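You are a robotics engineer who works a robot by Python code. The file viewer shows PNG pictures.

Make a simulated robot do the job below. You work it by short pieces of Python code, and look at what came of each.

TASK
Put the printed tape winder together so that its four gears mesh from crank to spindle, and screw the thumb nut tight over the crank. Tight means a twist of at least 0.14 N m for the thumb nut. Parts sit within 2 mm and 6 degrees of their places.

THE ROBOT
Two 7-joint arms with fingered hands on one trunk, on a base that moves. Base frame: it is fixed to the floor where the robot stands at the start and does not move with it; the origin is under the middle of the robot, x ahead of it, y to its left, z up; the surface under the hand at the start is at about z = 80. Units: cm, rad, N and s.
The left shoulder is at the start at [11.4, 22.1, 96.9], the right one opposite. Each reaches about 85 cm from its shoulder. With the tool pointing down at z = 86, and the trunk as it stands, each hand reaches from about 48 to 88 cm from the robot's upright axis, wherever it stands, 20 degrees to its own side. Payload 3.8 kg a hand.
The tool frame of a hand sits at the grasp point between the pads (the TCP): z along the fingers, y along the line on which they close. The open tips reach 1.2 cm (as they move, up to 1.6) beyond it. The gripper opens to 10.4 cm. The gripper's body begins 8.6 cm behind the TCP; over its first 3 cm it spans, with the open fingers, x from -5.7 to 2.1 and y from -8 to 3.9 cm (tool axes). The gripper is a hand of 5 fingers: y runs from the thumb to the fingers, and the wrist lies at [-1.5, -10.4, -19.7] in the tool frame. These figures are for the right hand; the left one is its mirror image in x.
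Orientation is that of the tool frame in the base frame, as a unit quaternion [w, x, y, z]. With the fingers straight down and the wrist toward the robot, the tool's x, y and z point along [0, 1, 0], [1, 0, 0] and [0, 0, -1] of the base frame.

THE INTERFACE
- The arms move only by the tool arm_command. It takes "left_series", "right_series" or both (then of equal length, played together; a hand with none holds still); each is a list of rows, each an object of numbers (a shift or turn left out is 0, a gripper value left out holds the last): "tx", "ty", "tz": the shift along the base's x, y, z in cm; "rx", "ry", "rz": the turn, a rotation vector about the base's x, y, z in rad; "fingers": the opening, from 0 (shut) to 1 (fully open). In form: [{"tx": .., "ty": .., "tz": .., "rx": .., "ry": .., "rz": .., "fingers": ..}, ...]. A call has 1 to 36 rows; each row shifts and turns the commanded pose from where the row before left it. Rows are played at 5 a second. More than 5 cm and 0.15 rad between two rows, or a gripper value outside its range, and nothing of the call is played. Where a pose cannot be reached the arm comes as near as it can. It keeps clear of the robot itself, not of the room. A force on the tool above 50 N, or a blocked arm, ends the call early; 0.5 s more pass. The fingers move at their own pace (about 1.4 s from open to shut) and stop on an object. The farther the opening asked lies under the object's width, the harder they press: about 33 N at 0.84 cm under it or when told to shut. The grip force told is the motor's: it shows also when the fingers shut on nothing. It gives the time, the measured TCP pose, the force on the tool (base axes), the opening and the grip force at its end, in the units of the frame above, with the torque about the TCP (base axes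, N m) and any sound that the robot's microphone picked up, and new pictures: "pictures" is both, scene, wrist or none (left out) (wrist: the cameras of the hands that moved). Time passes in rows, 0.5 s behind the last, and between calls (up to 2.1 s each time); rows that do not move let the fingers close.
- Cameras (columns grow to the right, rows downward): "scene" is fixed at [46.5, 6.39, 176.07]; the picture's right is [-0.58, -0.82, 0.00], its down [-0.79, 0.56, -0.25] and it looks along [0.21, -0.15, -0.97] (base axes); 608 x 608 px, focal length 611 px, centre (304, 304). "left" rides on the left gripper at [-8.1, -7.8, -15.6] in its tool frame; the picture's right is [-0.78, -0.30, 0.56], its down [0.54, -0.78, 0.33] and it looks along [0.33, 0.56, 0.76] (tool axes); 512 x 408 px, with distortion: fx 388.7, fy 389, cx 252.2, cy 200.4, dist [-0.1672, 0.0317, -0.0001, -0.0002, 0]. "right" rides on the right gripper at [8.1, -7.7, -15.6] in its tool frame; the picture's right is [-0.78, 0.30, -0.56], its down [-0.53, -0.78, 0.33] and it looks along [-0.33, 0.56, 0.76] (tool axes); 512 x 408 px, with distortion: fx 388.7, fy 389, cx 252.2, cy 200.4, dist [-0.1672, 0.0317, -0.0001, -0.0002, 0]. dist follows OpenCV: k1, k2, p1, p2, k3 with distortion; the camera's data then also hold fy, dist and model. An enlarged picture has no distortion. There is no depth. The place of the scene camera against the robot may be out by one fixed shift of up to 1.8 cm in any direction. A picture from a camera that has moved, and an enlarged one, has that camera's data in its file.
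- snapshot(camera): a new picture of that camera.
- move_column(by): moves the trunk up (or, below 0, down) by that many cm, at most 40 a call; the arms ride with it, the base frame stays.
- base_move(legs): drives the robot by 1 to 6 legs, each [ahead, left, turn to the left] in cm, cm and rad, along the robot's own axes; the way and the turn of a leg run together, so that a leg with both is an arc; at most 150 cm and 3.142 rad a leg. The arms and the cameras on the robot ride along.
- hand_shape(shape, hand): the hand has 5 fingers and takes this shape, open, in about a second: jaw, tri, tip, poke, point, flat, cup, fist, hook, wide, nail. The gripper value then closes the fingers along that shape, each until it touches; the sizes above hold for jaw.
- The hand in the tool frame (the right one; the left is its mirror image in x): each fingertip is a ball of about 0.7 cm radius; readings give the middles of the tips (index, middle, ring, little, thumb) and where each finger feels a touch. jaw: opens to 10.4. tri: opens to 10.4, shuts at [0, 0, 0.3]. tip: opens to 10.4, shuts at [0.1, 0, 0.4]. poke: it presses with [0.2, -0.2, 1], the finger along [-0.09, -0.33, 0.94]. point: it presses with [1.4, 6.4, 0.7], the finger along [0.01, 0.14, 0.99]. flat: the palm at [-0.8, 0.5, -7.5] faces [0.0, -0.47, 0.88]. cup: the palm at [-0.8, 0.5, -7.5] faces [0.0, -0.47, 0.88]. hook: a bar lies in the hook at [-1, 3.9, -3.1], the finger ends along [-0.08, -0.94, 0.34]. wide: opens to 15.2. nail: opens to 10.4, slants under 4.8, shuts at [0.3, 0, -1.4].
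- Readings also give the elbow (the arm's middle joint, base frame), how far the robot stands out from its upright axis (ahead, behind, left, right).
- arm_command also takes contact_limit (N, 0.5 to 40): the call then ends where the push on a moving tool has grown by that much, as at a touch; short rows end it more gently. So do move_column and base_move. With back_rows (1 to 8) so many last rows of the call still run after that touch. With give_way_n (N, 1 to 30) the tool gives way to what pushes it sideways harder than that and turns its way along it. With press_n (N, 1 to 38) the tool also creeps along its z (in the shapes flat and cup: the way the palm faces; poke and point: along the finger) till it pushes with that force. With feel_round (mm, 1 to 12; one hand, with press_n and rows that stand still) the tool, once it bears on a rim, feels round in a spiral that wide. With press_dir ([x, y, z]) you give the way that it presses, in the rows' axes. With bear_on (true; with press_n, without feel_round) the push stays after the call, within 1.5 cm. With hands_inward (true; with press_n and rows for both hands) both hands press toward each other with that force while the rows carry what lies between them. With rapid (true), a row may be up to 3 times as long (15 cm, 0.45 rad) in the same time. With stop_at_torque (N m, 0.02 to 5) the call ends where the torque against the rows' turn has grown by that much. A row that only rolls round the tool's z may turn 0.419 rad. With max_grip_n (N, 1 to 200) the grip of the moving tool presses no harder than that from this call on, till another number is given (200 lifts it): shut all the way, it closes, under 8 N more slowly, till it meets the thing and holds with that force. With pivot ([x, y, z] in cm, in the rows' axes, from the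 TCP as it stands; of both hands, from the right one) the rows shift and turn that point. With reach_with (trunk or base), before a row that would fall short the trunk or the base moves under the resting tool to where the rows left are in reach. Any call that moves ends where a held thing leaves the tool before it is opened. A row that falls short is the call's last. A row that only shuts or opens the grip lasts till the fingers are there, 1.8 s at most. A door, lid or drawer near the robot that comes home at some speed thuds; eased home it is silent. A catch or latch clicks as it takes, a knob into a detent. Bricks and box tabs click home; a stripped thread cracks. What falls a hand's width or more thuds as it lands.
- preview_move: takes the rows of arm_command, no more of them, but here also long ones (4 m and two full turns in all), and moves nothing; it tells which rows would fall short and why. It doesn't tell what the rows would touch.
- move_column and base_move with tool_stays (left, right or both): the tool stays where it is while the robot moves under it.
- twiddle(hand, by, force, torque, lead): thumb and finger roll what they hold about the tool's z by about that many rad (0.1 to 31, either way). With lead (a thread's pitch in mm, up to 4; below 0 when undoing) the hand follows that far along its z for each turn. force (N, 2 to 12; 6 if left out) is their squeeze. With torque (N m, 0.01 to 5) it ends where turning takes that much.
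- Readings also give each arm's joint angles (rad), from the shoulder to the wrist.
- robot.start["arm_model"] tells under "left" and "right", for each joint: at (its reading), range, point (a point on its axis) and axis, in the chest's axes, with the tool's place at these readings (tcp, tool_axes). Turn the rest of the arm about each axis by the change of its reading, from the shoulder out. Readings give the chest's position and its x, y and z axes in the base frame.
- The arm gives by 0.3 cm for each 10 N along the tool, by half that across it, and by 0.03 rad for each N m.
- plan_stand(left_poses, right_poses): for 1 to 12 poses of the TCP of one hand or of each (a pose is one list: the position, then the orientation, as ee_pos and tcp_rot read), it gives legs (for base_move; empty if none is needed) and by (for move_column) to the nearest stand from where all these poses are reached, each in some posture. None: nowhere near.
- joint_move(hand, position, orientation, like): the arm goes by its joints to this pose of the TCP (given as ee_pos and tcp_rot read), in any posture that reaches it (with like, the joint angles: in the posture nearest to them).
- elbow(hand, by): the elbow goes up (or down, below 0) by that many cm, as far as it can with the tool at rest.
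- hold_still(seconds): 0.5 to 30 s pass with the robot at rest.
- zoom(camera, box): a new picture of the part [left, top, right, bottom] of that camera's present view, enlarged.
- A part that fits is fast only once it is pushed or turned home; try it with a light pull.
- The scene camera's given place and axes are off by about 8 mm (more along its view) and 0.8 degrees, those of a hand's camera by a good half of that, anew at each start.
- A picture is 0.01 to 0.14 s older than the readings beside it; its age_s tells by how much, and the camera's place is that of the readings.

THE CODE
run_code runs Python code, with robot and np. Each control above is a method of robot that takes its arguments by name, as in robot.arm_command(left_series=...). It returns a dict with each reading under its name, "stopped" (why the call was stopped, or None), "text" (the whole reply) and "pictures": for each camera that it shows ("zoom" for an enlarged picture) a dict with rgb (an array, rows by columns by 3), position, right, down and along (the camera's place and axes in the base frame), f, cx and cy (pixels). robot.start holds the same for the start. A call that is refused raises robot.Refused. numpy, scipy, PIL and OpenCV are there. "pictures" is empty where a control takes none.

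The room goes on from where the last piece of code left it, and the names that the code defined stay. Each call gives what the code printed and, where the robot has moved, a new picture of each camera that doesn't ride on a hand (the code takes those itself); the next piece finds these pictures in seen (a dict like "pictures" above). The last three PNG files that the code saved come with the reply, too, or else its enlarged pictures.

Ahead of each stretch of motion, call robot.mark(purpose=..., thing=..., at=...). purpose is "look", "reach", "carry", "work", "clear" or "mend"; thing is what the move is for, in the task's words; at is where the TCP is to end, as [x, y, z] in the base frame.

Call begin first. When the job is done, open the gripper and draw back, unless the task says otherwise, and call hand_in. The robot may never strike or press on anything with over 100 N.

Request:
begin()

```text
The code runs in /workdir/runs/start0.
clock: 0.0
left_ee_pos: [54.46, 22.97, 113.35]
left_tcp_rot: [0.001, 0.706, 0.708, 0.001]
left_wrist_force: [0.0, -0.6, -0.4]
left_ft_torque: [0.02, -0.02, 0.03]
left_gripper_width: 10.35
left_grip_force: 0.1
left_shape: jaw
left_fingertips: [[-0.65, 5.84, 0.28], [1.14, 5.92, 0.4], [2.83, 6.08, 0.0], [4.37, 5.7, -1.89], [0.09, -5.88, 0.24]]
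left_joint angles: [2.337, 0.716, -0.951, 1.513, 1.325, -2.009, 0.674]
left_elbow: [32.78, 39.83, 107.24]
right_ee_pos: [42.24, -21.67, 114.36]
right_tcp_rot: [0.001, 0.707, 0.707, 0.0]
right_wrist_force: [-0.2, 0.0, -0.4]
right_ft_torque: [-0.01, 0.01, 0.01]
right_gripper_width: 10.37
right_grip_force: 0.1
right_shape: jaw
right_fingertips: [[0.6, 5.79, 0.31], [-1.16, 5.92, 0.43], [-2.86, 5.92, 0.04], [-4.27, 5.71, -1.87], [-0.03, -5.83, 0.18]]
right_joint angles: [2.66, 1.023, -1.175, 1.841, 1.747, -1.993, 0.873]
right_elbow: [23.9, -45.76, 109.29]
trunk travel left (down, up): [-7.5, 38.1]
robot x, y, heading: [-0.13, -0.07, -0.0]
stands out: [62.0, 32.2, 48.9, 51.5]
chest position: [7.07, 1.21, 98.58]
chest axes: [[0.9323, -0.005, -0.3615], [0.0, 0.9999, -0.0137], [0.3616, 0.0128, 0.9323]]
at 0 s; pictures: scene
```

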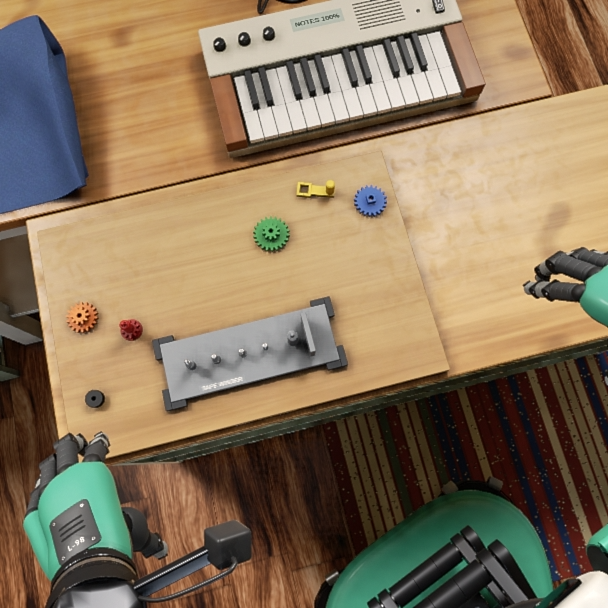

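```python
from PIL import Image
print(robot.start.keys())
p=robot.start['pictures']['scene']
print({k:v for k,v in p.items() if k!='rgb'})
print(robot.start['arm_model'])
z1=robot.zoom(camera='scene',box=[145,250,355,460])
z2=robot.zoom(camera='scene',box=[245,140,395,290])
z3=robot.zoom(camera='scene',box=[45,285,175,415])
for i,z in enumerate([z1,z2,z3]):
    q=z['pictures']['zoom']
    print({k:v for k,v in q.items() if k!='rgb'}, q['rgb'].shape)
    Image.fromarray(q['rgb']).save(f'z{i}.png')
```

```text
dict_keys(['stopped', 'text', 'clock', 'left_ee_pos', 'left_tcp_rot', 'left_wrist_force', 'left_ft_torque', 'left_gripper_width', 'left_grip_force', 'left_shape', 'left_fingertips', 'left_joint angles', 'left_elbow', 'right_ee_pos', 'right_tcp_rot', 'right_wrist_force', 'right_ft_torque', 'right_gripper_width', 'right_grip_force', 'right_shape', 'right_fingertips', 'right_joint angles', 'right_elbow', 'trunk travel left (down, up)', 'robot x, y, heading', 'stands out', 'chest position', 'chest axes', 'pictures', 'arm_model'])
{'position': array([ 46.5 ,   6.39, 176.07]), 'right': array([-0.5764, -0.8172,  0.    ]), 'down': array([-0.7904,  0.5576, -0.2536]), 'along': array([ 0.2072, -0.1462, -0.9673]), 'f': 610.6, 'cx': 304.0, 'cy': 304.0, 'age_s': 0.039}
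{'left': {'at': [2.33682, 0.71593, -0.95173, 1.51355, 1.32436, -2.00905, 0.67422], 'range': [[-1.15192, 2.96706], [-0.40143, 2.56563], [-2.56563, 2.56563], [0.03491, 2.51327], [-2.86234, 2.86234], [-2.00713, 2.00713], [-3.00197, 3.00197]], 'point': [[4.69, 13.88, 0.24], [4.66, 20.78, 0.33], [9.43, 26.5, 4.95], [20.53, 37.98, 18.04], [22.39, 33.86, 27.96], [22.9, 20.79, 46.02], [27.56, 20.92, 43.1]], 'axis': [[0.005, -0.9999, -0.0128], [-0.6878, -0.0127, 0.7258], [-0.5444, -0.6524, -0.5273], [0.8388, -0.4294, -0.3348], [-0.0232, 0.5862, -0.8099], [-0.323, -0.771, -0.5488], [-0.8469, -0.0234, 0.5313]], 'slides': [False, False, False, False, False, False, False], 'tcp': [39.71, 19.86, 31.29], 'tool_axes': [[-0.0115, 0.9996, 0.0258], [0.9343, 0.0015, 0.3565], [0.3563, 0.0282, -0.9339]]}, 'right': {'at': [2.66058, 1.02294, -1.17408, 1.84062, 1.74725, -1.99404, 0.87232], 'range': [[-1.15192, 2.96706], [-0.40143, 2.56563], [-2.56563, 2.56563], [0.03491, 2.51327], [-2.86234, 2.86234], [-2.00713, 2.00713], [-3.00197, 3.00197]], 'point': [[4.84, -16.53, -0.15], [4.88, -23.43, -0.24], [7.06, -30.95, 3.7], [12.22, -47.11, 15.49], [12.52, -42.04, 25.13], [11.6, -26.85, 41.44], [16.26, -26.74, 38.51]], 'axis': [[0.005, -0.9999, -0.0128], [0.883, 0.0104, -0.4693], [0.2487, -0.8582, 0.449], [-0.9682, -0.2078, 0.1391], [-0.0411, 0.681, 0.7311], [0.4129, -0.6547, 0.6331], [0.8465, 0.0193, -0.532]], 'slides': [False, False, False, False, False, False, False], 'tcp': [28.36, -24.87, 26.76], 'tool_axes': [[-0.0081, 0.9997, 0.0234], [0.9346, -0.0008, 0.3558], [0.3557, 0.0247, -0.9343]]}}
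{'position': array([ 46.5 ,   6.39, 176.07]), 'right': array([-0.5764, -0.8172,  0.    ]), 'down': array([-0.7904,  0.5576, -0.2536]), 'along': array([ 0.2072, -0.1462, -0.9673]), 'f': 1767.9, 'cx': 460.3, 'cy': 156.3, 'age_s': 0.039} (608, 608, 3)
{'position': array([ 46.5 ,   6.39, 176.07]), 'right': array([-0.5764, -0.8172,  0.    ]), 'down': array([-0.7904,  0.5576, -0.2536]), 'along': array([ 0.2072, -0.1462, -0.9673]), 'f': 2475.1, 'cx': 239.1, 'cy': 664.7, 'age_s': 0.039} (608, 608, 3)
{'position': array([ 46.5 ,   6.39, 176.07]), 'right': array([-0.5764, -0.8172,  0.    ]), 'down': array([-0.7904,  0.5576, -0.2536]), 'along': array([ 0.2072, -0.1462, -0.9673]), 'f': 2855.8, 'cx': 1211.3, 'cy': 88.9, 'age_s': 0.039} (608, 608, 3)
at 0 s; pictures: z0.png, z1.png, z2.png
```

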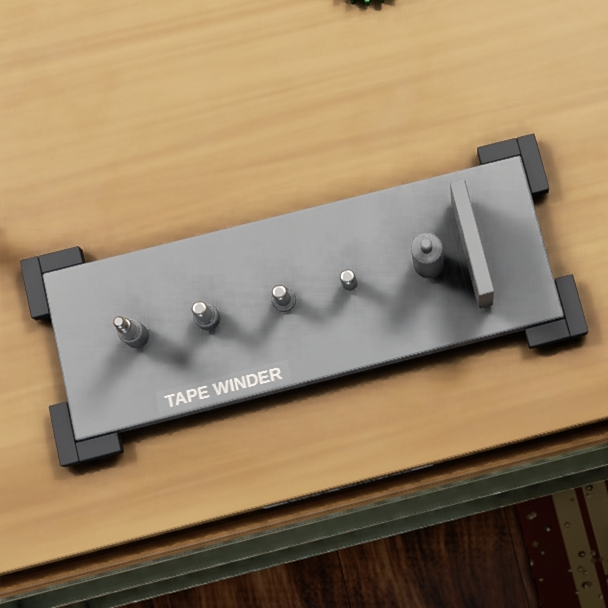

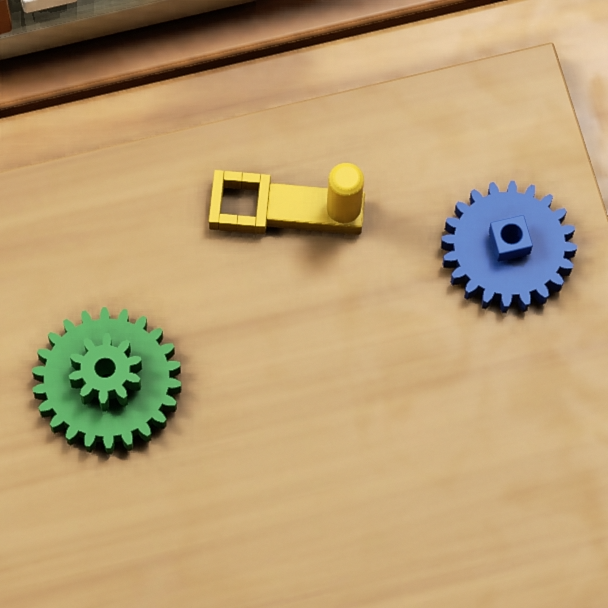

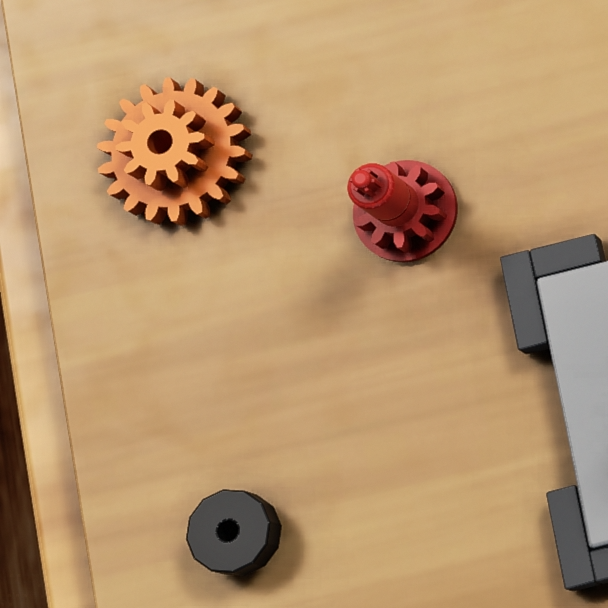

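```python
def Z(cam,box,name=None):
    q=robot.zoom(camera=cam,box=[int(b) for b in box])['pictures']['zoom']
    if name: Image.fromarray(q['rgb']).save(name)
    return q
S={}
S['pinsA']=Z('scene',[170,315,250,395],'a.png')
S['pinsB']=Z('scene',[245,295,325,375],'b.png')
S['red']=Z('scene',[100,300,160,360],'c.png')
```

```text
at 0 s; pictures: a.png, b.png, c.png
```

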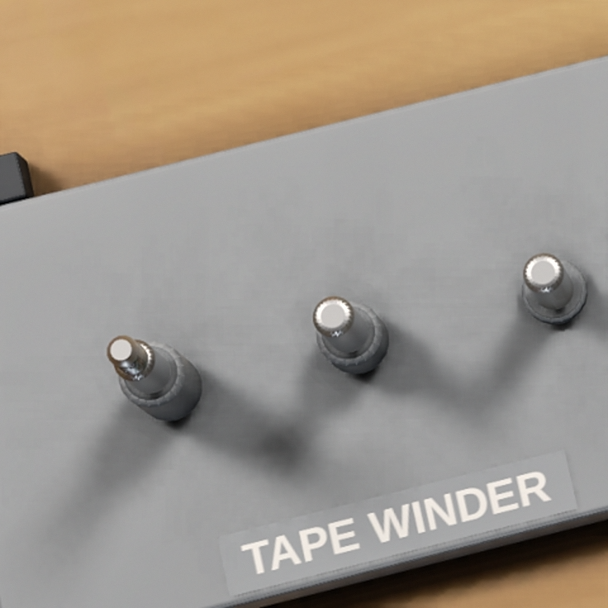

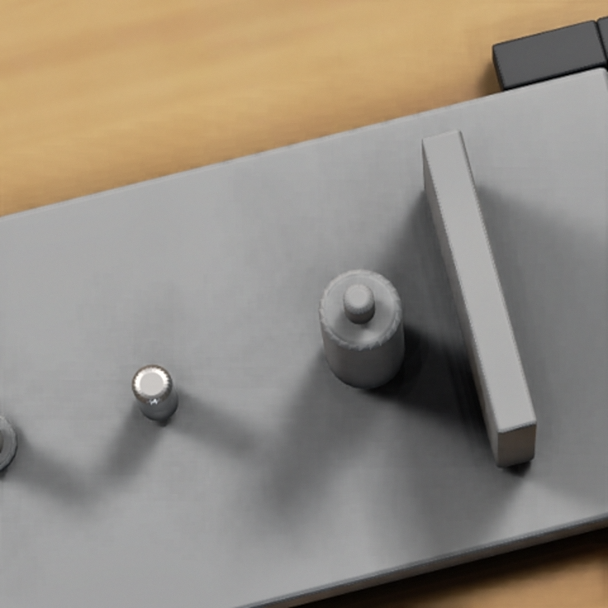

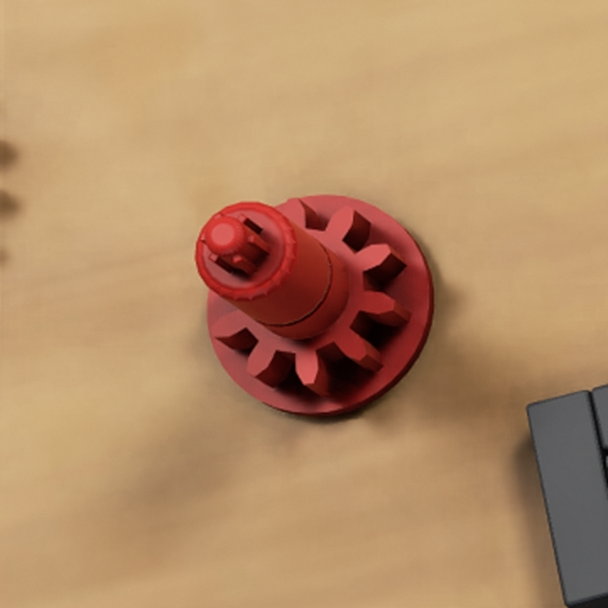

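```python
S['orange']=Z('scene',[53,287,113,347],'a.png')
S['green']=Z('scene',[241,204,301,264],'b.png')
S['blue']=Z('scene',[340,171,400,231],'c.png')
```

```text
at 0 s; pictures: a.png, b.png, c.png
```

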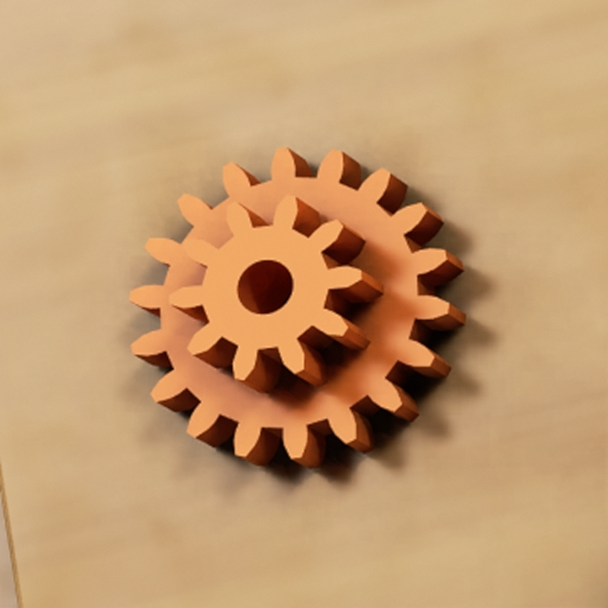

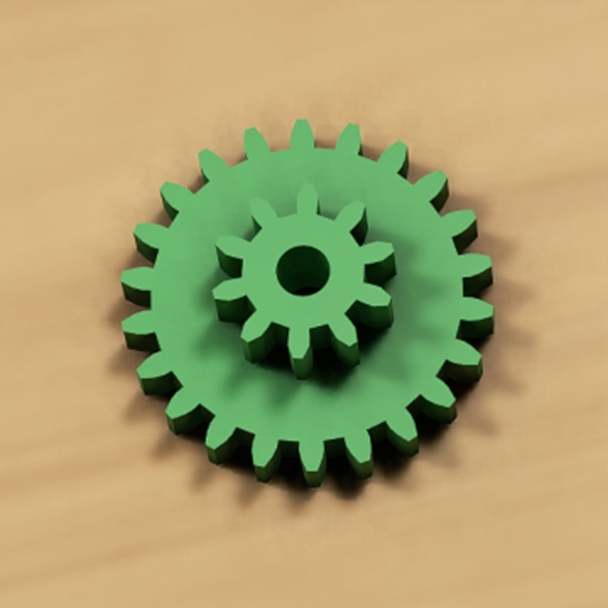

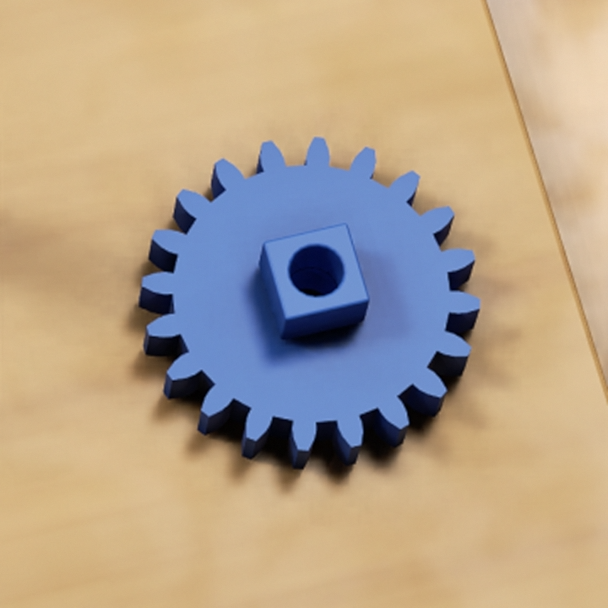

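```python
S['crank']=Z('scene',[286,160,346,220],'a.png')
S['nut']=Z('scene',[65,369,125,429])
L0=robot.snapshot(camera='left')['pictures']['left']
R0=robot.snapshot(camera='right')['pictures']['right']
Image.fromarray(np.hstack([L0['rgb'],R0['rgb']])).save('c.png')
Image.fromarray(S['nut']['rgb']).save('b.png')
print({k:v for k,v in L0.items() if k!='rgb'})
print({k:v for k,v in R0.items() if k!='rgb'})
```

```text
{'position': array([ 46.59,  14.72, 129.11]), 'right': array([-0.2939, -0.7769, -0.5568]), 'down': array([-0.7777,  0.533 , -0.3332]), 'along': array([ 0.5556,  0.3351, -0.7609]), 'f': 388.7, 'cx': 252.2, 'cy': 200.4, 'fy': 389.0, 'dist': array([-1.672e-01,  3.170e-02, -1.000e-04, -2.000e-04,  0.000e+00]), 'model': 'radial', 'age_s': 0.038}
{'position': array([ 34.36, -13.56, 129.89]), 'right': array([ 0.297 , -0.7748,  0.5581]), 'down': array([-0.7766, -0.5361, -0.3309]), 'along': array([ 0.5556, -0.3351, -0.761 ]), 'f': 388.7, 'cx': 252.2, 'cy': 200.4, 'fy': 389.0, 'dist': array([-1.672e-01,  3.170e-02, -1.000e-04, -2.000e-04,  0.000e+00]), 'model': 'radial', 'age_s': 0.024}
at 0 s; pictures: a.png, c.png, b.png
```

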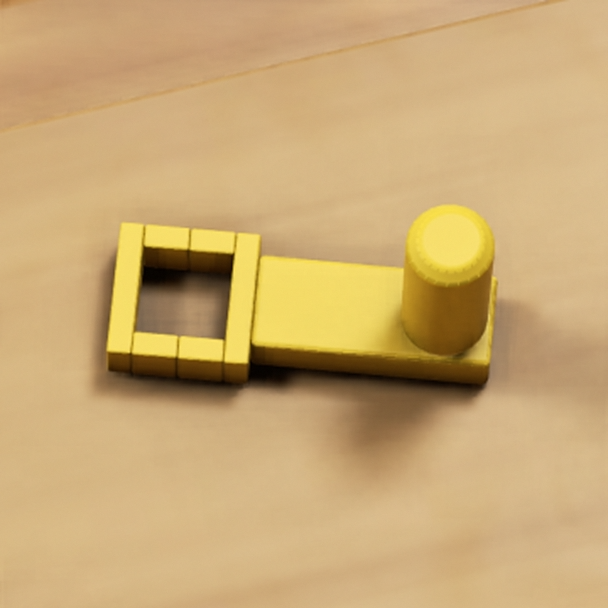

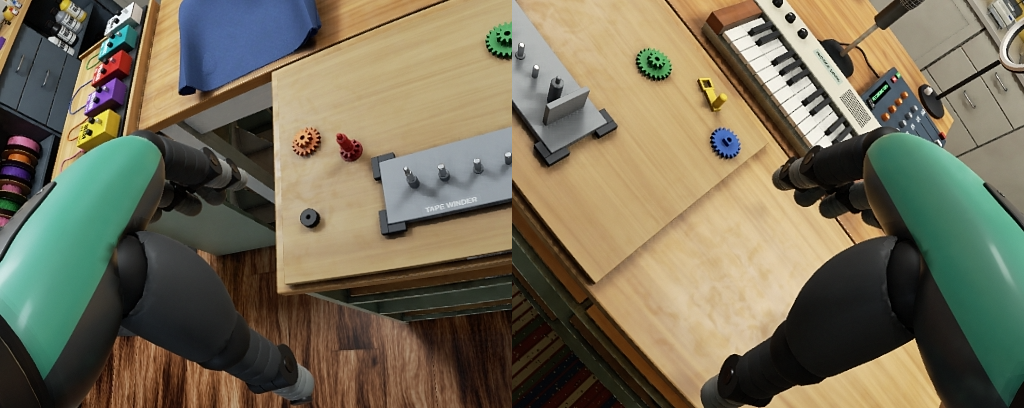

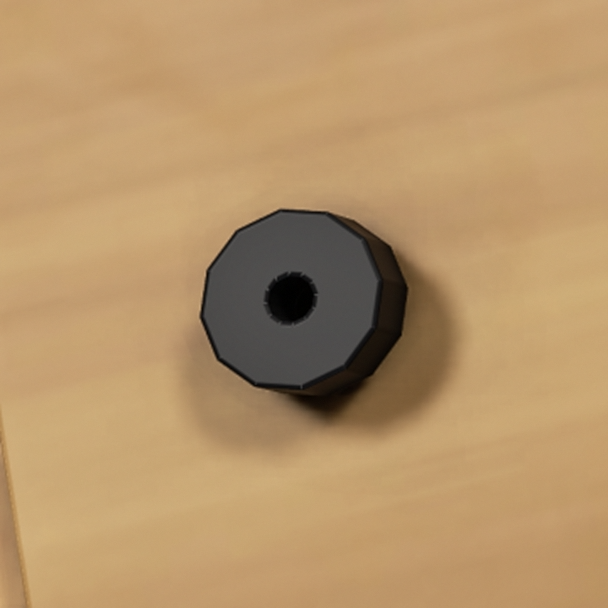

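```python
Lz={}
Lz['pins']=Z('left',[395,110,512,227],'a.png')
Lz['red']=Z('left',[285,105,375,195],'b.png')
Lz['nut']=Z('left',[280,188,340,248],'c.png')
for k in Lz: print({a:v for a,v in Lz[k].items() if a!='rgb'},Lz[k]['rgb'].shape)
```

```text
{'position': array([ 46.59,  14.72, 129.11]), 'right': array([-0.2939, -0.7769, -0.5568]), 'down': array([-0.7777,  0.533 , -0.3332]), 'along': array([ 0.5556,  0.3351, -0.7609]), 'f': 1242.2, 'cx': -434.0, 'cy': 317.0, 'age_s': 0.038} (410, 512, 3)
{'position': array([ 46.59,  14.72, 129.11]), 'right': array([-0.2939, -0.7769, -0.5568]), 'down': array([-0.7777,  0.533 , -0.3332]), 'along': array([ 0.5556,  0.3351, -0.7609]), 'f': 1718.5, 'cx': -95.9, 'cy': 433.2, 'age_s': 0.038} (410, 512, 3)
{'position': array([ 46.59,  14.72, 129.11]), 'right': array([-0.2939, -0.7769, -0.5568]), 'down': array([-0.7777,  0.533 , -0.3332]), 'along': array([ 0.5556,  0.3351, -0.7609]), 'f': 2627.0, 'cx': -138.2, 'cy': 84.4, 'age_s': 0.038} (410, 512, 3)
at 0 s; pictures: a.png, b.png, c.png
```

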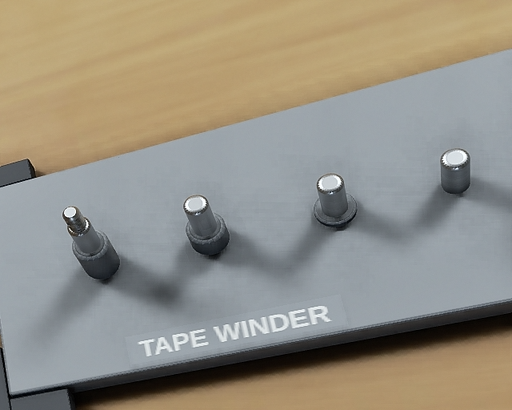

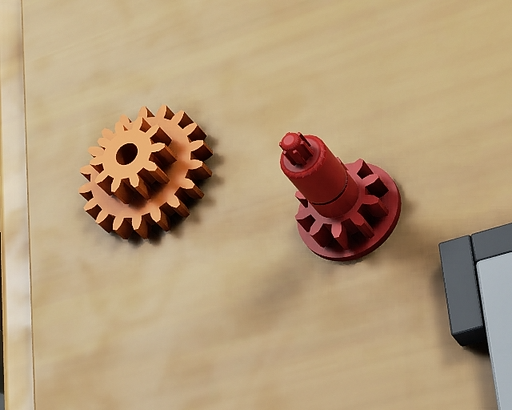

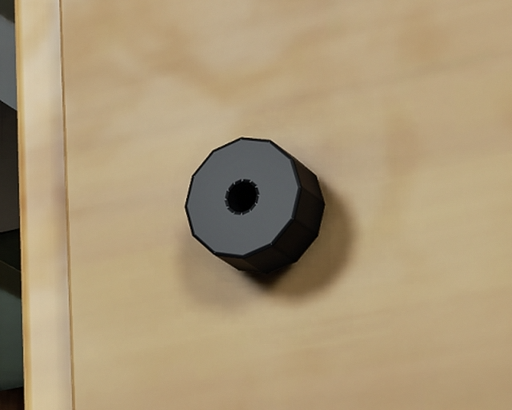

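```python
Rz={}
Rz['pins']=Z('right',[0,30,120,170],'a.png')
Rz['green']=Z('right',[112,34,172,94],'b.png')
Rz['crank']=Z('right',[160,70,250,165],'c.png')
for k in Rz: print({a:v for a,v in Rz[k].items() if a!='rgb'},Rz[k]['rgb'].shape)
```

```text
{'position': array([ 34.36, -13.56, 129.89]), 'right': array([ 0.297 , -0.7748,  0.5581]), 'down': array([-0.7766, -0.5361, -0.3309]), 'along': array([ 0.5556, -0.3351, -0.761 ]), 'f': 993.2, 'cx': 768.2, 'cy': 488.7, 'age_s': 0.024} (410, 512, 3)
{'position': array([ 34.36, -13.56, 129.89]), 'right': array([ 0.297 , -0.7748,  0.5581]), 'down': array([-0.7766, -0.5361, -0.3309]), 'along': array([ 0.5556, -0.3351, -0.761 ]), 'f': 2363.3, 'cx': 955.4, 'cy': 1068.8, 'age_s': 0.024} (410, 512, 3)
{'position': array([ 34.36, -13.56, 129.89]), 'right': array([ 0.297 , -0.7748,  0.5581]), 'down': array([-0.7766, -0.5361, -0.3309]), 'along': array([ 0.5556, -0.3351, -0.761 ]), 'f': 1612.2, 'cx': 457.2, 'cy': 556.5, 'age_s': 0.024} (410, 512, 3)
at 0 s; pictures: a.png, b.png, c.png
```

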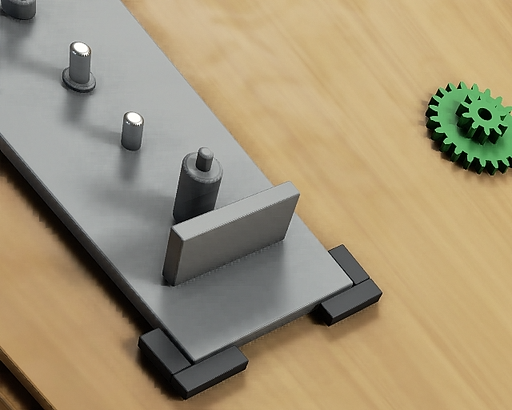

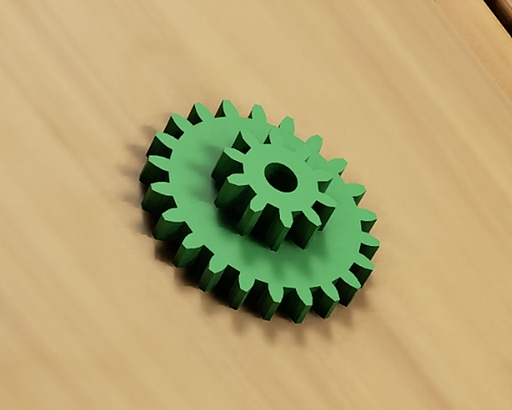

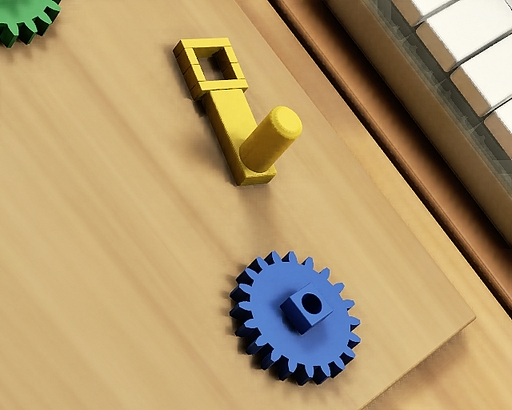

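```python
import cv2
from scipy.spatial.transform import Rotation as Rot
from scipy.optimize import least_squares
np.set_printoptions(precision=3,suppress=True,linewidth=160)
def Rc(q): return np.array([q['right'],q['down'],q['along']]).T  # cam->base
def proj(q,P,corr=None):
    R=Rc(q); c=np.array(q['position'],float)
    if corr is not None:
        c=c+R@corr[:3]; R=R@Rot.from_rotvec(corr[3:]).as_matrix()
    X=(np.atleast_2d(P)-c)@R
    x=X[:,0]/X[:,2]; y=X[:,1]/X[:,2]
    if q.get('dist') is not None:
        k1,k2,p1,p2,k3=q['dist']; r2=x*x+y*y; s=1+k1*r2+k2*r2*r2+k3*r2**3
        x,y=x*s+2*p1*x*y+p2*(r2+2*x*x), y*s+p1*(r2+2*y*y)+2*p2*x*y
    return np.stack([q['f']*x+q['cx'],q.get('fy',q['f'])*y+q['cy']],1)
def ray(q,uv,corr=None):
    R=Rc(q); c=np.array(q['position'],float)
    if corr is not None:
        c=c+R@corr[:3]; R=R@Rot.from_rotvec(corr[3:]).as_matrix()
    x=(uv[0]-q['cx'])/q['f']; y=(uv[1]-q['cy'])/q.get('fy',q['f'])
    if q.get('dist') is not None:
        K=np.eye(3); x,y=cv2.undistortPoints(np.array([[[x,y]]],float),K,np.array(q['dist']))[0,0]
    d=R@np.array([x,y,1.]); return c,d/np.linalg.norm(d)
def onz(q,uv,z,corr=None):
    c,d=ray(q,uv,corr); return c+d*(z-c[2])/d[2]
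obs=[('s',S['pinsA'],'p1',(121,350)),('s',S['pinsA'],'p2',(333,315)),('s',S['pinsA'],'p3',(543,271)),('s',S['pinsB'],'p4',(152,383)),('s',S['pinsB'],'post',(358,297)),
('s',S['red'],'red',(224,235)),('s',S['orange'],'orange',(265,287)),('s',S['green'],'green',(303,270)),('s',S['blue'],'blue',(316,270)),('s',S['nut'],'nut',(291,298)),('s',S['crank'],'handle',(450,240)),
('l',Lz['pins'],'p1',(71,213)),('l',Lz['pins'],'p2',(195,204)),('l',Lz['pins'],'p3',(329,183)),('l',Lz['pins'],'p4',(455,157)),('l',Lz['red'],'orange',(127,154)),('l',Lz['red'],'red',(291,140)),('l',Lz['nut'],'nut',(241,197)),
('r',Rz['pins'],'p3',(80,48)),('r',Rz['pins'],'p4',(133,118)),('r',Rz['pins'],'post',(205,152)),('r',Rz['green'],'green',(281,177)),('r',Rz['crank'],'blue',(312,303)),('r',Rz['crank'],'handle',(287,120))]
def BA(obs):
    names=sorted(set(o[2] for o in obs))
    P0=[onz([o for o in obs if o[2]==n][0][1],[o for o in obs if o[2]==n][0][3],82) for n in names]
    def un(x): return {'s':x[:6],'l':x[6:12],'r':x[12:18]},dict(zip(names,x[18:].reshape(-1,3)))
    def res(x):
        C,P=un(x); r=[]
        for c,q,n,uv in obs: r+=list((proj(q,P[n],C[c])[0]-uv)/1.0)
        r+=list(C['s'][:3]/1.2)+list(C['s'][3:]/0.01)
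        for c in 'lr': r+=list(C[c][:3]/0.3)+list(C[c][3:]/0.005)
        return np.array(r)
    s=least_squares(res,np.r_[np.zeros(18),np.ravel(P0)])
    return un(s.x)+(s,)
C,P,s=BA(obs)
print(C); 
for k in P: print(k,P[k])
print(s.fun)
for a,b in [('p1','p2'),('p2','p3'),('p3','p4')]: print(a,b,np.linalg.norm((P[a]-P[b])[:2]))
S['board']=z1['pictures']['zoom']
Lz['p12']=Z('left',[398,155,458,195],'a.png')
Lz['p34']=Z('left',[460,143,512,183],'b.png')
Rz['p34']=Z('right',[0,35,55,90],'c.png')
```

```text
{'s': array([-0.737,  0.273,  1.548, -0.005, -0.011,  0.004]), 'l': array([-0.282,  0.087, -0.273,  0.001,  0.002, -0.002]), 'r': array([ 0.059,  0.11 ,  0.308, -0.003,  0.001, -0.001])}
blue [ 75.348 -25.309  81.809]
green [80.107 -8.643 81.96 ]
handle [ 80.548 -20.753  83.706]
nut [73.748 28.725 80.838]
orange [86.117 23.857 81.511]
p1 [69.06  13.672 86.29 ]
p2 [67.663 10.044 84.575]
p3 [66.177  6.201 83.741]
p4 [64.853  2.827 83.406]
post [63.28  -1.214 86.738]
red [79.791 18.521 85.077]
[ 0.489 -0.102 -0.06   0.003 -0.467  0.286 -0.246 -0.177 -0.027  0.094  0.457 -0.215 -0.095  0.061  0.104 -0.191  0.13  -0.152 -0.209  0.196 -0.175  0.221
 -0.876  0.157  0.098 -0.002  0.456 -0.56   0.463  0.517  0.235 -0.13  -0.981  0.405  0.348 -0.261 -0.012  0.395  0.2   -0.308  0.2   -0.028 -0.33  -0.021
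 -0.476 -0.113  0.677  0.139 -0.615  0.227  1.29  -0.534 -1.068  0.439 -0.941  0.291 -0.91   0.263  0.311 -0.33   0.195  0.366  1.027 -0.529  0.261 -0.183]
p1 p2 3.887220009716172
p2 p3 4.121329649430419
p3 p4 3.6233304047092756
at 0 s; pictures: a.png, b.png, c.png
```

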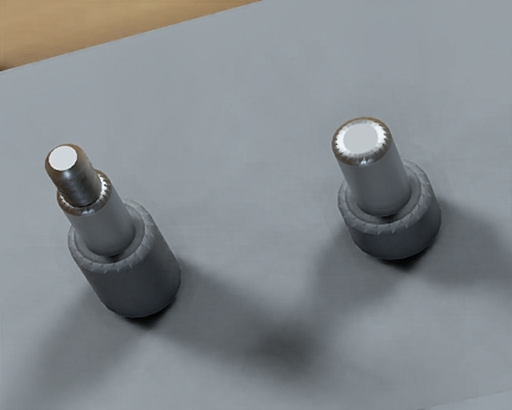

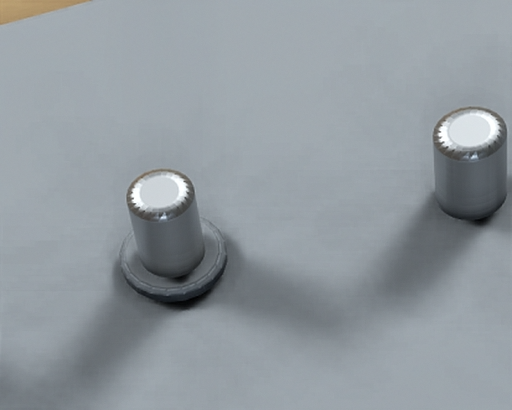

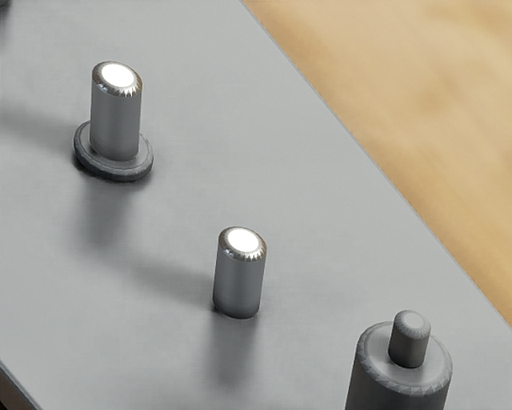

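```python
def quat(yaw):
    R=Rot.from_euler('z',yaw,degrees=True)*Rot.from_matrix(np.array([[0,1,0],[1,0,0],[0,0,-1.]]))
    x,y,z,w=R.as_quat(); return [w,x,y,z]
Lp=[[79.8,18.5,83]+quat(0),[86.1,23.9,81.6]+quat(0),[73.7,28.7,80.5]+quat(0),[64.9,2.8,85]+quat(-21),[66.2,6.2,84]+quat(-21),[69,13.7,86]+quat(-21),[86.1,23.9,90]+quat(0)]
Rp=[[80.1,-8.6,81.6]+quat(0),[75.3,-25.3,81]+quat(-20),[83,-18,81]+quat(-38),[67.7,10,85]+quat(0),[69,13.7,85]+quat(-21)]
r=robot.plan_stand(left_poses=Lp,right_poses=Rp); print(r['text'])
r=robot.plan_stand(left_poses=Lp); print(r['text'])
r=robot.plan_stand(right_poses=Rp); print(r['text'])
Lz['board']=Z('left',[360,120,512,245],'a.png')
Rz['board']=Z('right',[10,90,115,175],'b.png')
S['bR']=Z('scene',[285,290,365,380],'c.png')
```

```text
legs: [[15.0, 7.5, 0.0]]
by: 0.0
legs: [[15.0, 0.0, 0.0]]
by: 0.0
legs: [[15.0, 7.5, 0.0]]
by: 0.0
at 0 s; pictures: scene, a.png, b.png, c.png
```

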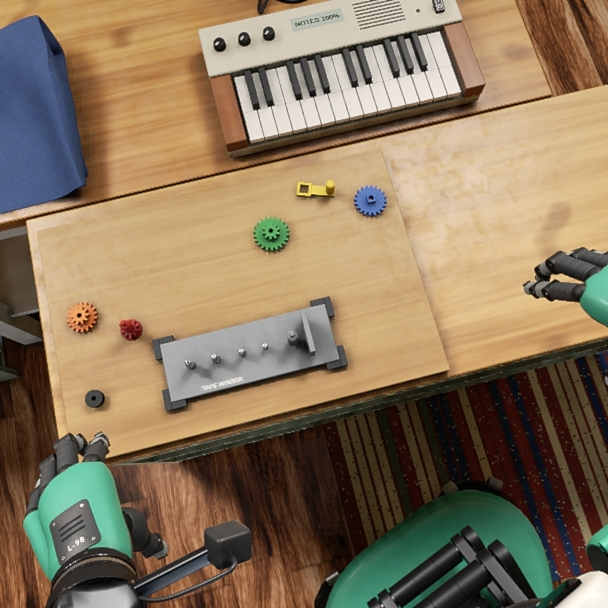

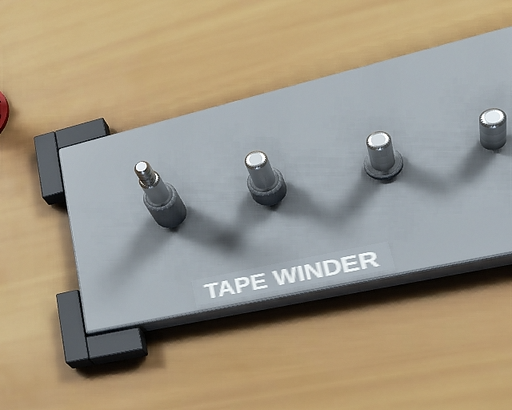

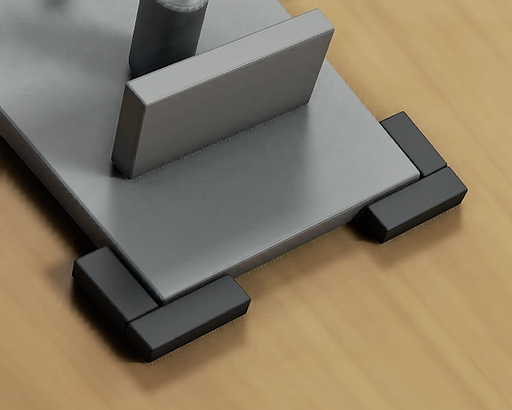

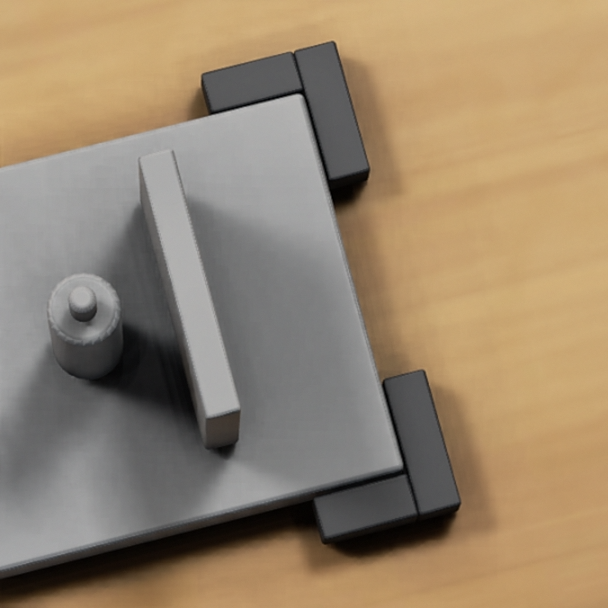

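```python
from PIL import ImageDraw
def tile(qs,name,cols=2,grid=True):
    ims=[]
    for q in qs:
        im=q['rgb'] if isinstance(q,dict) else q
        c=np.zeros((608,608,3),np.uint8); c[:im.shape[0],:im.shape[1]]=im[:608,:608]; ims.append(c)
    while len(ims)%cols: ims.append(np.zeros((608,608,3),np.uint8))
    Image.fromarray(np.vstack([np.hstack(ims[i:i+cols]) for i in range(0,len(ims),cols)])).save(name)
S['bL']=Z('scene',[140,325,235,420],'a.png')
S['matR']=Z('scene',[340,130,600,390],'b.png')
Rz['mat']=Z('right',[60,120,270,300],'c.png')
```

```text
at 0 s; pictures: a.png, b.png, c.png
```

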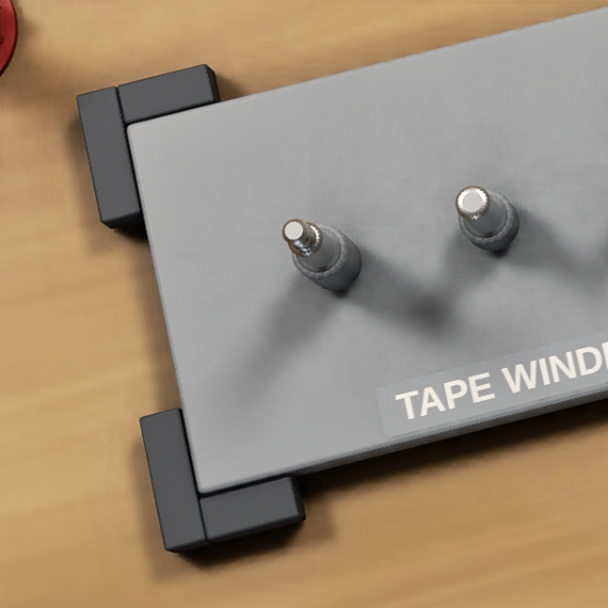

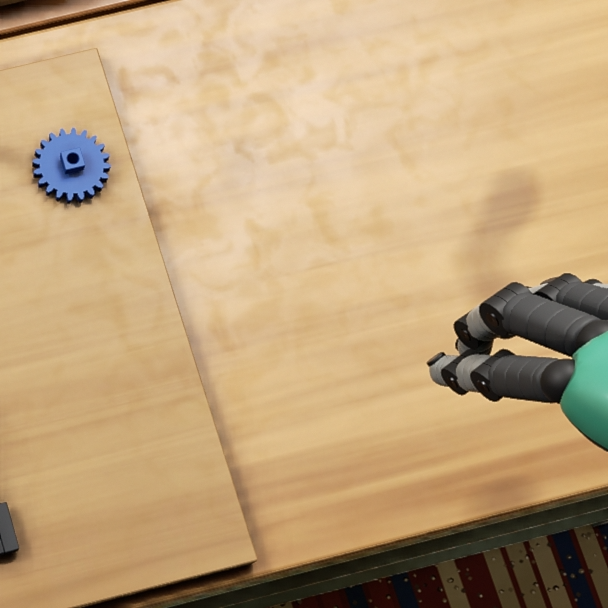

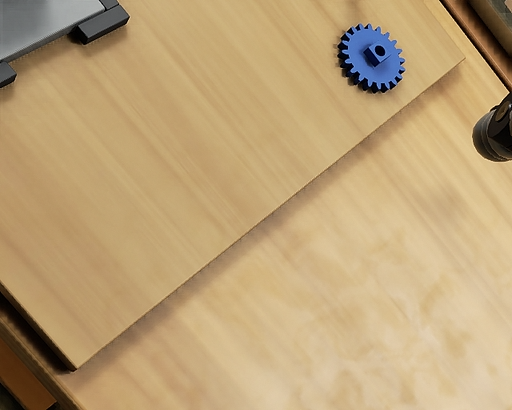

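```python
obs2=obs+[('s',S['bL'],'b1',(127,125)),('s',S['bL'],'b2',(198,492)),('s',S['bR'],'b3',(404,468)),('s',S['bR'],'b4',(302,93)),
('l',Lz['board'],'b1',(59,148)),('l',Lz['board'],'b2',(86,332)),('r',Rz['board'],'b3',(162,301)),('r',Rz['board'],'b4',(420,173)),
('s',S['bL'],'k1',(77,96)),('s',S['bL'],'k2',(165,549)),('s',S['bR'],'k3',(460,503)),('s',S['bR'],'k4',(335,41)),
('l',Lz['board'],'k1',(34,137)),('l',Lz['board'],'k2',(65,362)),('r',Rz['board'],'k3',(152,350)),('r',Rz['board'],'k4',(468,190)),
('s',S['matR'],'m1',(97,48)),('s',S['matR'],'m2',(256,561)),('r',Rz['mat'],'m1',(465,58)),('r',Rz['mat'],'m2',(77,368)),
('s',S['bR'],'w1',(205,417)),('s',S['bR'],'w2',(240,409)),('s',S['bR'],'w3',(174,150)),('s',S['bR'],'w4',(139,157)),
('r',Rz['board'],'w1',(127,81)),('r',Rz['board'],'w2',(143,105)),('r',Rz['board'],'w3',(334,28)),('r',Rz['board'],'w4',(316,8)),
('l',Lz['p12'],'p1',(62.5,158)),('l',Lz['p12'],'p2',(361,137)),('l',Lz['p34'],'p3',(160,189)),('l',Lz['p34'],'p4',(471,129)),('r',Rz['p34'],'p3',(118,75)),('r',Rz['p34'],'p4',(243,240)),('r',Rz['p34'],'post',(412,322))]
def BA2(obs,levels):
    names=sorted(set(o[2] for o in obs))
    P0=[onz([o for o in obs if o[2]==n][0][1],[o for o in obs if o[2]==n][0][3],82) for n in names]
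    def un(x): return {'s':x[:6],'l':x[6:12],'r':x[12:18]},dict(zip(names,x[18:].reshape(-1,3)))
    def res(x):
        C,P=un(x); r=[]
        for c,q,n,uv in obs: r+=list((proj(q,P[n],C[c])[0]-uv)/1.0)
        for g in levels:
            z=np.array([P[n][2] for n in g]); r+=list((z-z.mean())/0.01)
        r+=list(C['s'][:3]/1.2)+list(C['s'][3:]/0.01)
        for c in 'lr': r+=list(C[c][:3]/0.3)+list(C[c][3:]/0.005)
        return np.array(r)
    s=least_squares(res,np.r_[np.zeros(18),np.ravel(P0)])
    return un(s.x)+(s,)
C,P,s=BA2(obs2,[['b1','b2','b3','b4'],['k1','k2','k3','k4'],['m1','m2'],['w1','w2','w3','w4']])
print(C); 
for k in P: print(k,P[k])
print(np.round(s.fun,1))
for a,b in [('p1','p2'),('p2','p3'),('p3','p4'),('b1','b2'),('b3','b4'),('b1','b4'),('b2','b3'),('b1','b3'),('b2','b4')]: print(a,b,np.linalg.norm((P[a]-P[b])[:2]))
```

```text
{'s': array([-0.96 ,  0.221,  1.593, -0.006, -0.009,  0.002]), 'l': array([-0.254,  0.12 , -0.256,  0.002,  0.001, -0.   ]), 'r': array([ 0.094,  0.091,  0.287, -0.004, -0.   , -0.001])}
b1 [74.814 16.027 81.189]
b2 [66.319 19.314 81.189]
b3 [56.793 -5.42  81.189]
b4 [65.311 -8.663 81.19 ]
blue [ 75.432 -25.319  81.588]
green [80.136 -8.595 81.816]
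handle [ 80.625 -20.733  83.509]
k1 [76.203 16.675 80.951]
k2 [65.687 20.711 80.951]
k3 [55.431 -6.02  80.951]
k4 [ 65.937 -10.081  80.951]
m1 [ 81.982 -32.625  79.634]
m2 [ 45.781 -18.627  79.634]
nut [73.571 28.676 81.15 ]
orange [85.917 23.859 81.739]
p1 [68.978 13.709 86.464]
p2 [67.605 10.081 84.662]
p3 [66.152  6.235 83.761]
p4 [64.844  2.868 83.355]
post [63.289 -1.174 86.637]
red [79.67  18.552 85.209]
w1 [59.774 -1.973 85.566]
w2 [59.453 -2.673 85.566]
w3 [65.058 -4.854 85.568]
w4 [65.353 -4.133 85.565]
[ 0.1 -0.   0.1 -0.  -0.4 -0.3 -0.4 -0.2 -0.1  0.3  0.5 -0.2 -0.   0.   0.1 -0.3  0.1 -0.2 -0.3  0.3 -0.1  0.1 -1.  -0.8  0.6 -0.7  1.  -1.4  0.7  0.2  0.1
 -0.  -1.1  0.5  0.6 -0.4  0.6 -0.5  0.8 -0.5  0.7  0.1 -0.4 -0.  -0.5 -0.1  0.4  0.1  0.2 -0.1  0.5 -0.1  0.1  0.3 -0.3  0.4 -0.3  0.2 -0.8  0.2  0.3 -0.3
  0.6  0.2 -0.1  0.  -0.1  0.1 -0.   0.2 -0.  -0.   0.1 -0.1  0.2 -0.1  0.3 -0.1 -0.   0.1 -0.2  0.2  0.3 -0.8  0.3  0.1 -0.6  0.   0.3 -0.9  0.   0.7 -0.6
 -0.3  0.2  0.5 -1.   0.   0.7 -0.4 -0.3  1.   0.5 -0.6  0.3  0.4 -0.3  0.3 -0.2  0.5 -0.   0.1 -0.6  0.4 -0.4  0.2  0.  -0.1  0.  -0.  -0.   0.  -0.  -0.
 -0.   0.   0.  -0.  -0.  -0.1  0.2 -0.1 -0.8  0.2  1.3 -0.6 -0.9  0.2 -0.8  0.4 -0.9  0.3  0.1 -0.1  0.3  0.3  1.  -0.7 -0.1 -0.2]
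p1 p2 3.8785566184068463
p2 p3 4.111907339417395
p3 p4 3.611780559942696
b1 b2 9.109135601723567
b3 b4 9.114406582822111
b1 b4 26.45533673651574
b2 b3 26.505182751380918
b1 b3 28.013561944311515
b2 b4 27.994573557274624
at 0 s; pictures: none, as the robot has not moved
```

```python
from scipy.ndimage import map_coordinates, gaussian_filter
from matplotlib.path import Path as MPath
```

```text
Traceback (most recent call last):
  File "code11", line 3, in <module>
    from matplotlib.path import Path as MPath
ModuleNotFoundError: No module named 'matplotlib'
at 0 s; pictures: none, as the robot has not moved
```

```python
from scipy.ndimage import map_coordinates, gaussian_filter
def gearpoly(N,rf,ra,wr=0.15,wp=0.15,wt=0.06,fr=0.5):
    pts=[]; rp=rf+(ra-rf)*fr
    for i in range(N):
        a=2*np.pi*i/N; c,s_=np.cos(a),np.sin(a)
        for r,w in [(np.sqrt(rf**2-wr**2),-wr),(rp,-wp),(ra,-wt),(ra,wt),(rp,wp),(np.sqrt(rf**2-wr**2),wr)]:
            pts.append((r*c-w*s_,r*s_+w*c))
    return np.array(pts)
def circ(r,n=36,c=(0,0)): a=np.arange(n)*2*np.pi/n; return np.stack([c[0]+r*np.cos(a),c[1]+r*np.sin(a)],1)
def rot2(p,a): c,s_=np.cos(a),np.sin(a); return p@np.array([[c,s_],[-s_,c]])
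def rect(x0,x1,y0,y1,n=5):
    cs=np.array([[x0,y0],[x1,y0],[x1,y1],[x0,y1],[x0,y0]],float)
    return np.vstack([np.linspace(cs[i],cs[i+1],n,endpoint=False) for i in range(4)])
def inpoly(poly,pts):
    x,y=pts[:,0:1],pts[:,1:2]; a=poly; b=np.roll(poly,-1,0)
    cond=(a[:,1]>y)!=(b[:,1]>y)
    with np.errstate(all='ignore'): xi=a[:,0]+(y-a[:,1])*(b[:,0]-a[:,0])/(b[:,1]-a[:,1])
    return (np.sum(cond&(x<xi),1)%2)==1
# model: list of (poly,z0,z1,kind) kind: 'tb' top+bottom edges,'t' top only,'h' hole rim(not occluding)
def edges(model):
    Pm=[];T=[];I=[]
    for j,(poly,z0,z1,kind) in enumerate(model):
        b=np.roll(poly,-1,0); m=(poly+b)/2; t=b-poly; t/=np.linalg.norm(t,axis=1)[:,None]
        zs={'tb':[z1,z0],'t':[z1],'h':[z1],'b':[z0],'n':[]}[kind]
        for z in zs:
            Pm.append(np.c_[m,np.full(len(m),z)]); T.append(np.c_[t,np.zeros(len(m))]); I+= [j]*len(m)
    return np.vstack(Pm),np.vstack(T),np.array(I)
def visible(model,Pm,T,camloc):
    vis=np.ones(len(Pm),bool); Pn=Pm+0.01*np.c_[T[:,1],-T[:,0],np.zeros(len(T))]
    d=camloc-Pn; d/=d[:,2:3]
    for poly,z0,z1,kind in model:
        if kind=='h': continue
        for f in np.linspace(0.02,1,10):
            za=np.maximum(z0,Pn[:,2]); zz=za+(z1-za)*f; ok=z1>Pn[:,2]+0.02
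            q=Pn+d*(zz-Pn[:,2])[:,None]; vis&=~(ok&inpoly(poly,q[:,:2]))
    return vis
def campos(q,corr): return np.array(q['position'])+(Rc(q)@corr[:3] if corr is not None else 0)
def search(q,uv,n,rng,sig=1.0):
    key=('sm',sig)
    if key not in q: q[key]=gaussian_filter(np.sqrt(q['rgb'].astype(float)*255),(sig,sig,0))
    im=q[key]; ts=np.arange(-rng-1,rng+1.01,0.25)
    X=uv[:,0:1]+n[:,0:1]*ts-0.5; Y=uv[:,1:2]+n[:,1:2]*ts-0.5
    v=np.stack([map_coordinates(im[...,c],[Y,X],order=1,mode='nearest') for c in range(3)],-1)
    g=np.linalg.norm(v[:,8:]-v[:,:-8],axis=2); tt=ts[4:-4]
    gw=g*np.exp(-0.5*(tt/(rng*1.2))**2)
    k=gw.argmax(1); ok=(k>0)&(k<len(tt)-1)&(g[np.arange(len(k)),k]>5)
    ok&=(uv[:,0]>2)&(uv[:,1]>2)&(uv[:,0]<im.shape[1]-2)&(uv[:,1]<im.shape[0]-2)
    return tt[k],ok
def fit(fun,x0,views,rngs=(8,5,3,2,2),prior=None,maskfn=None,verbose=True):
    # fun(x,vi)->(model,R,t,corr)
    x=np.array(x0,float)
    for rng in rngs:
        data=[]
        for vi,q in enumerate(views):
            model,R,t,corr=fun(x,vi); Pm,T,I=edges(model)
            vis=visible(model,Pm,T,R.T@(campos(q,corr)-t))
            uv=proj(q,Pm@R.T+t,corr); u2=proj(q,(Pm+0.01*T)@R.T+t,corr); tt=u2-uv; tt/=np.linalg.norm(tt,axis=1)[:,None]; n=np.c_[tt[:,1],-tt[:,0]]
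            off,ok=search(q,uv,n,rng); ok&=vis
            if maskfn is not None: ok&=maskfn(q,uv+n*off[:,None],n)
            data.append((ok,n[ok],(uv+n*off[:,None])[ok]))
        def res(x):
            r=[]
            for vi,q in enumerate(views):
                model,R,t,corr=fun(x,vi); Pm,T,I=edges(model); ok,n,tg=data[vi]
                r.append(np.sum((proj(q,Pm[ok]@R.T+t,corr)-tg)*n,1))
            r=np.concatenate(r); sc=max(0.6,rng/4); r=np.sign(r)*sc*np.sqrt(np.log1p((r/sc)**2))
            if prior is not None: r=np.r_[r,prior(x)]
            return r
        s=least_squares(res,x,x_scale=0.05); x=s.x
    if verbose: print('n',[int(d[0].sum()) for d in data],'rms',np.sqrt(np.mean(s.fun**2)).round(2))
    return x
def overlay(q,items,col=(255,255,255)):
    im=q['rgb'].copy()
    for model,R,t,corr in items:
        Pm,T,I=edges(model); vis=visible(model,Pm,T,R.T@(campos(q,corr)-t))
        for u in proj(q,Pm[vis]@R.T+t,corr): cv2.circle(im,(int((u[0]-.5)*16),int((u[1]-.5)*16)),18,col,-1,cv2.LINE_AA,4)
    return im
def Rz_(a): return Rot.from_euler('z',a).as_matrix()
def ang(q,uv,z,c,corr): p=onz(q,uv,z,corr)-c; return np.arctan2(p[1],p[0]),np.hypot(p[0],p[1])
print('green',ang(S['green'],(302,120),80.6,P['green'],C['s']),ang(S['green'],(313,472),80.6,P['green'],C['s']),ang(S['green'],(307,184),81.8,P['green'],C['s']))
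print('orange',ang(S['orange'],(287,148),80.6,P['orange'],C['s']),ang(S['orange'],(298,460),80.6,P['orange'],C['s']),ang(S['orange'],(170,300),81.74,P['orange'],C['s']))
print('blue',ang(S['blue'],(319,137),80.6,P['blue'],C['s']),ang(S['blue'],(301,450),80.6,P['blue'],C['s']),ang(S['blue'],(348,224),81.6,P['blue'],C['s']))
print('red',ang(S['red'],(393,302),81.2,P['red'],C['s']),ang(S['red'],(215,333),81.2,P['red'],C['s']))
```

```text
green (np.float64(-0.5721627236499733), np.float64(3.065910354939411)) (np.float64(2.570118170115287), np.float64(2.9855600290022943)) (np.float64(-0.6458660067782002), np.float64(1.466635965263562))
orange (np.float64(-0.4958116992449988), np.float64(2.5285299074009755)) (np.float64(2.656879880823052), np.float64(2.516856368102958)) (np.float64(1.0985591199740197), np.float64(1.4661504702616075))
blue (np.float64(-0.6950159727315661), np.float64(2.814231050449146)) (np.float64(2.4476212192712605), np.float64(2.725882712376555)) (np.float64(-1.214327873673481), np.float64(0.9632026984411225))
red (np.float64(-2.309417018687275), np.float64(1.4366002671488465)) (np.float64(1.429013797263974), np.float64(1.451955407836759))
at 0 s; pictures: none, as the robot has not moved
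```

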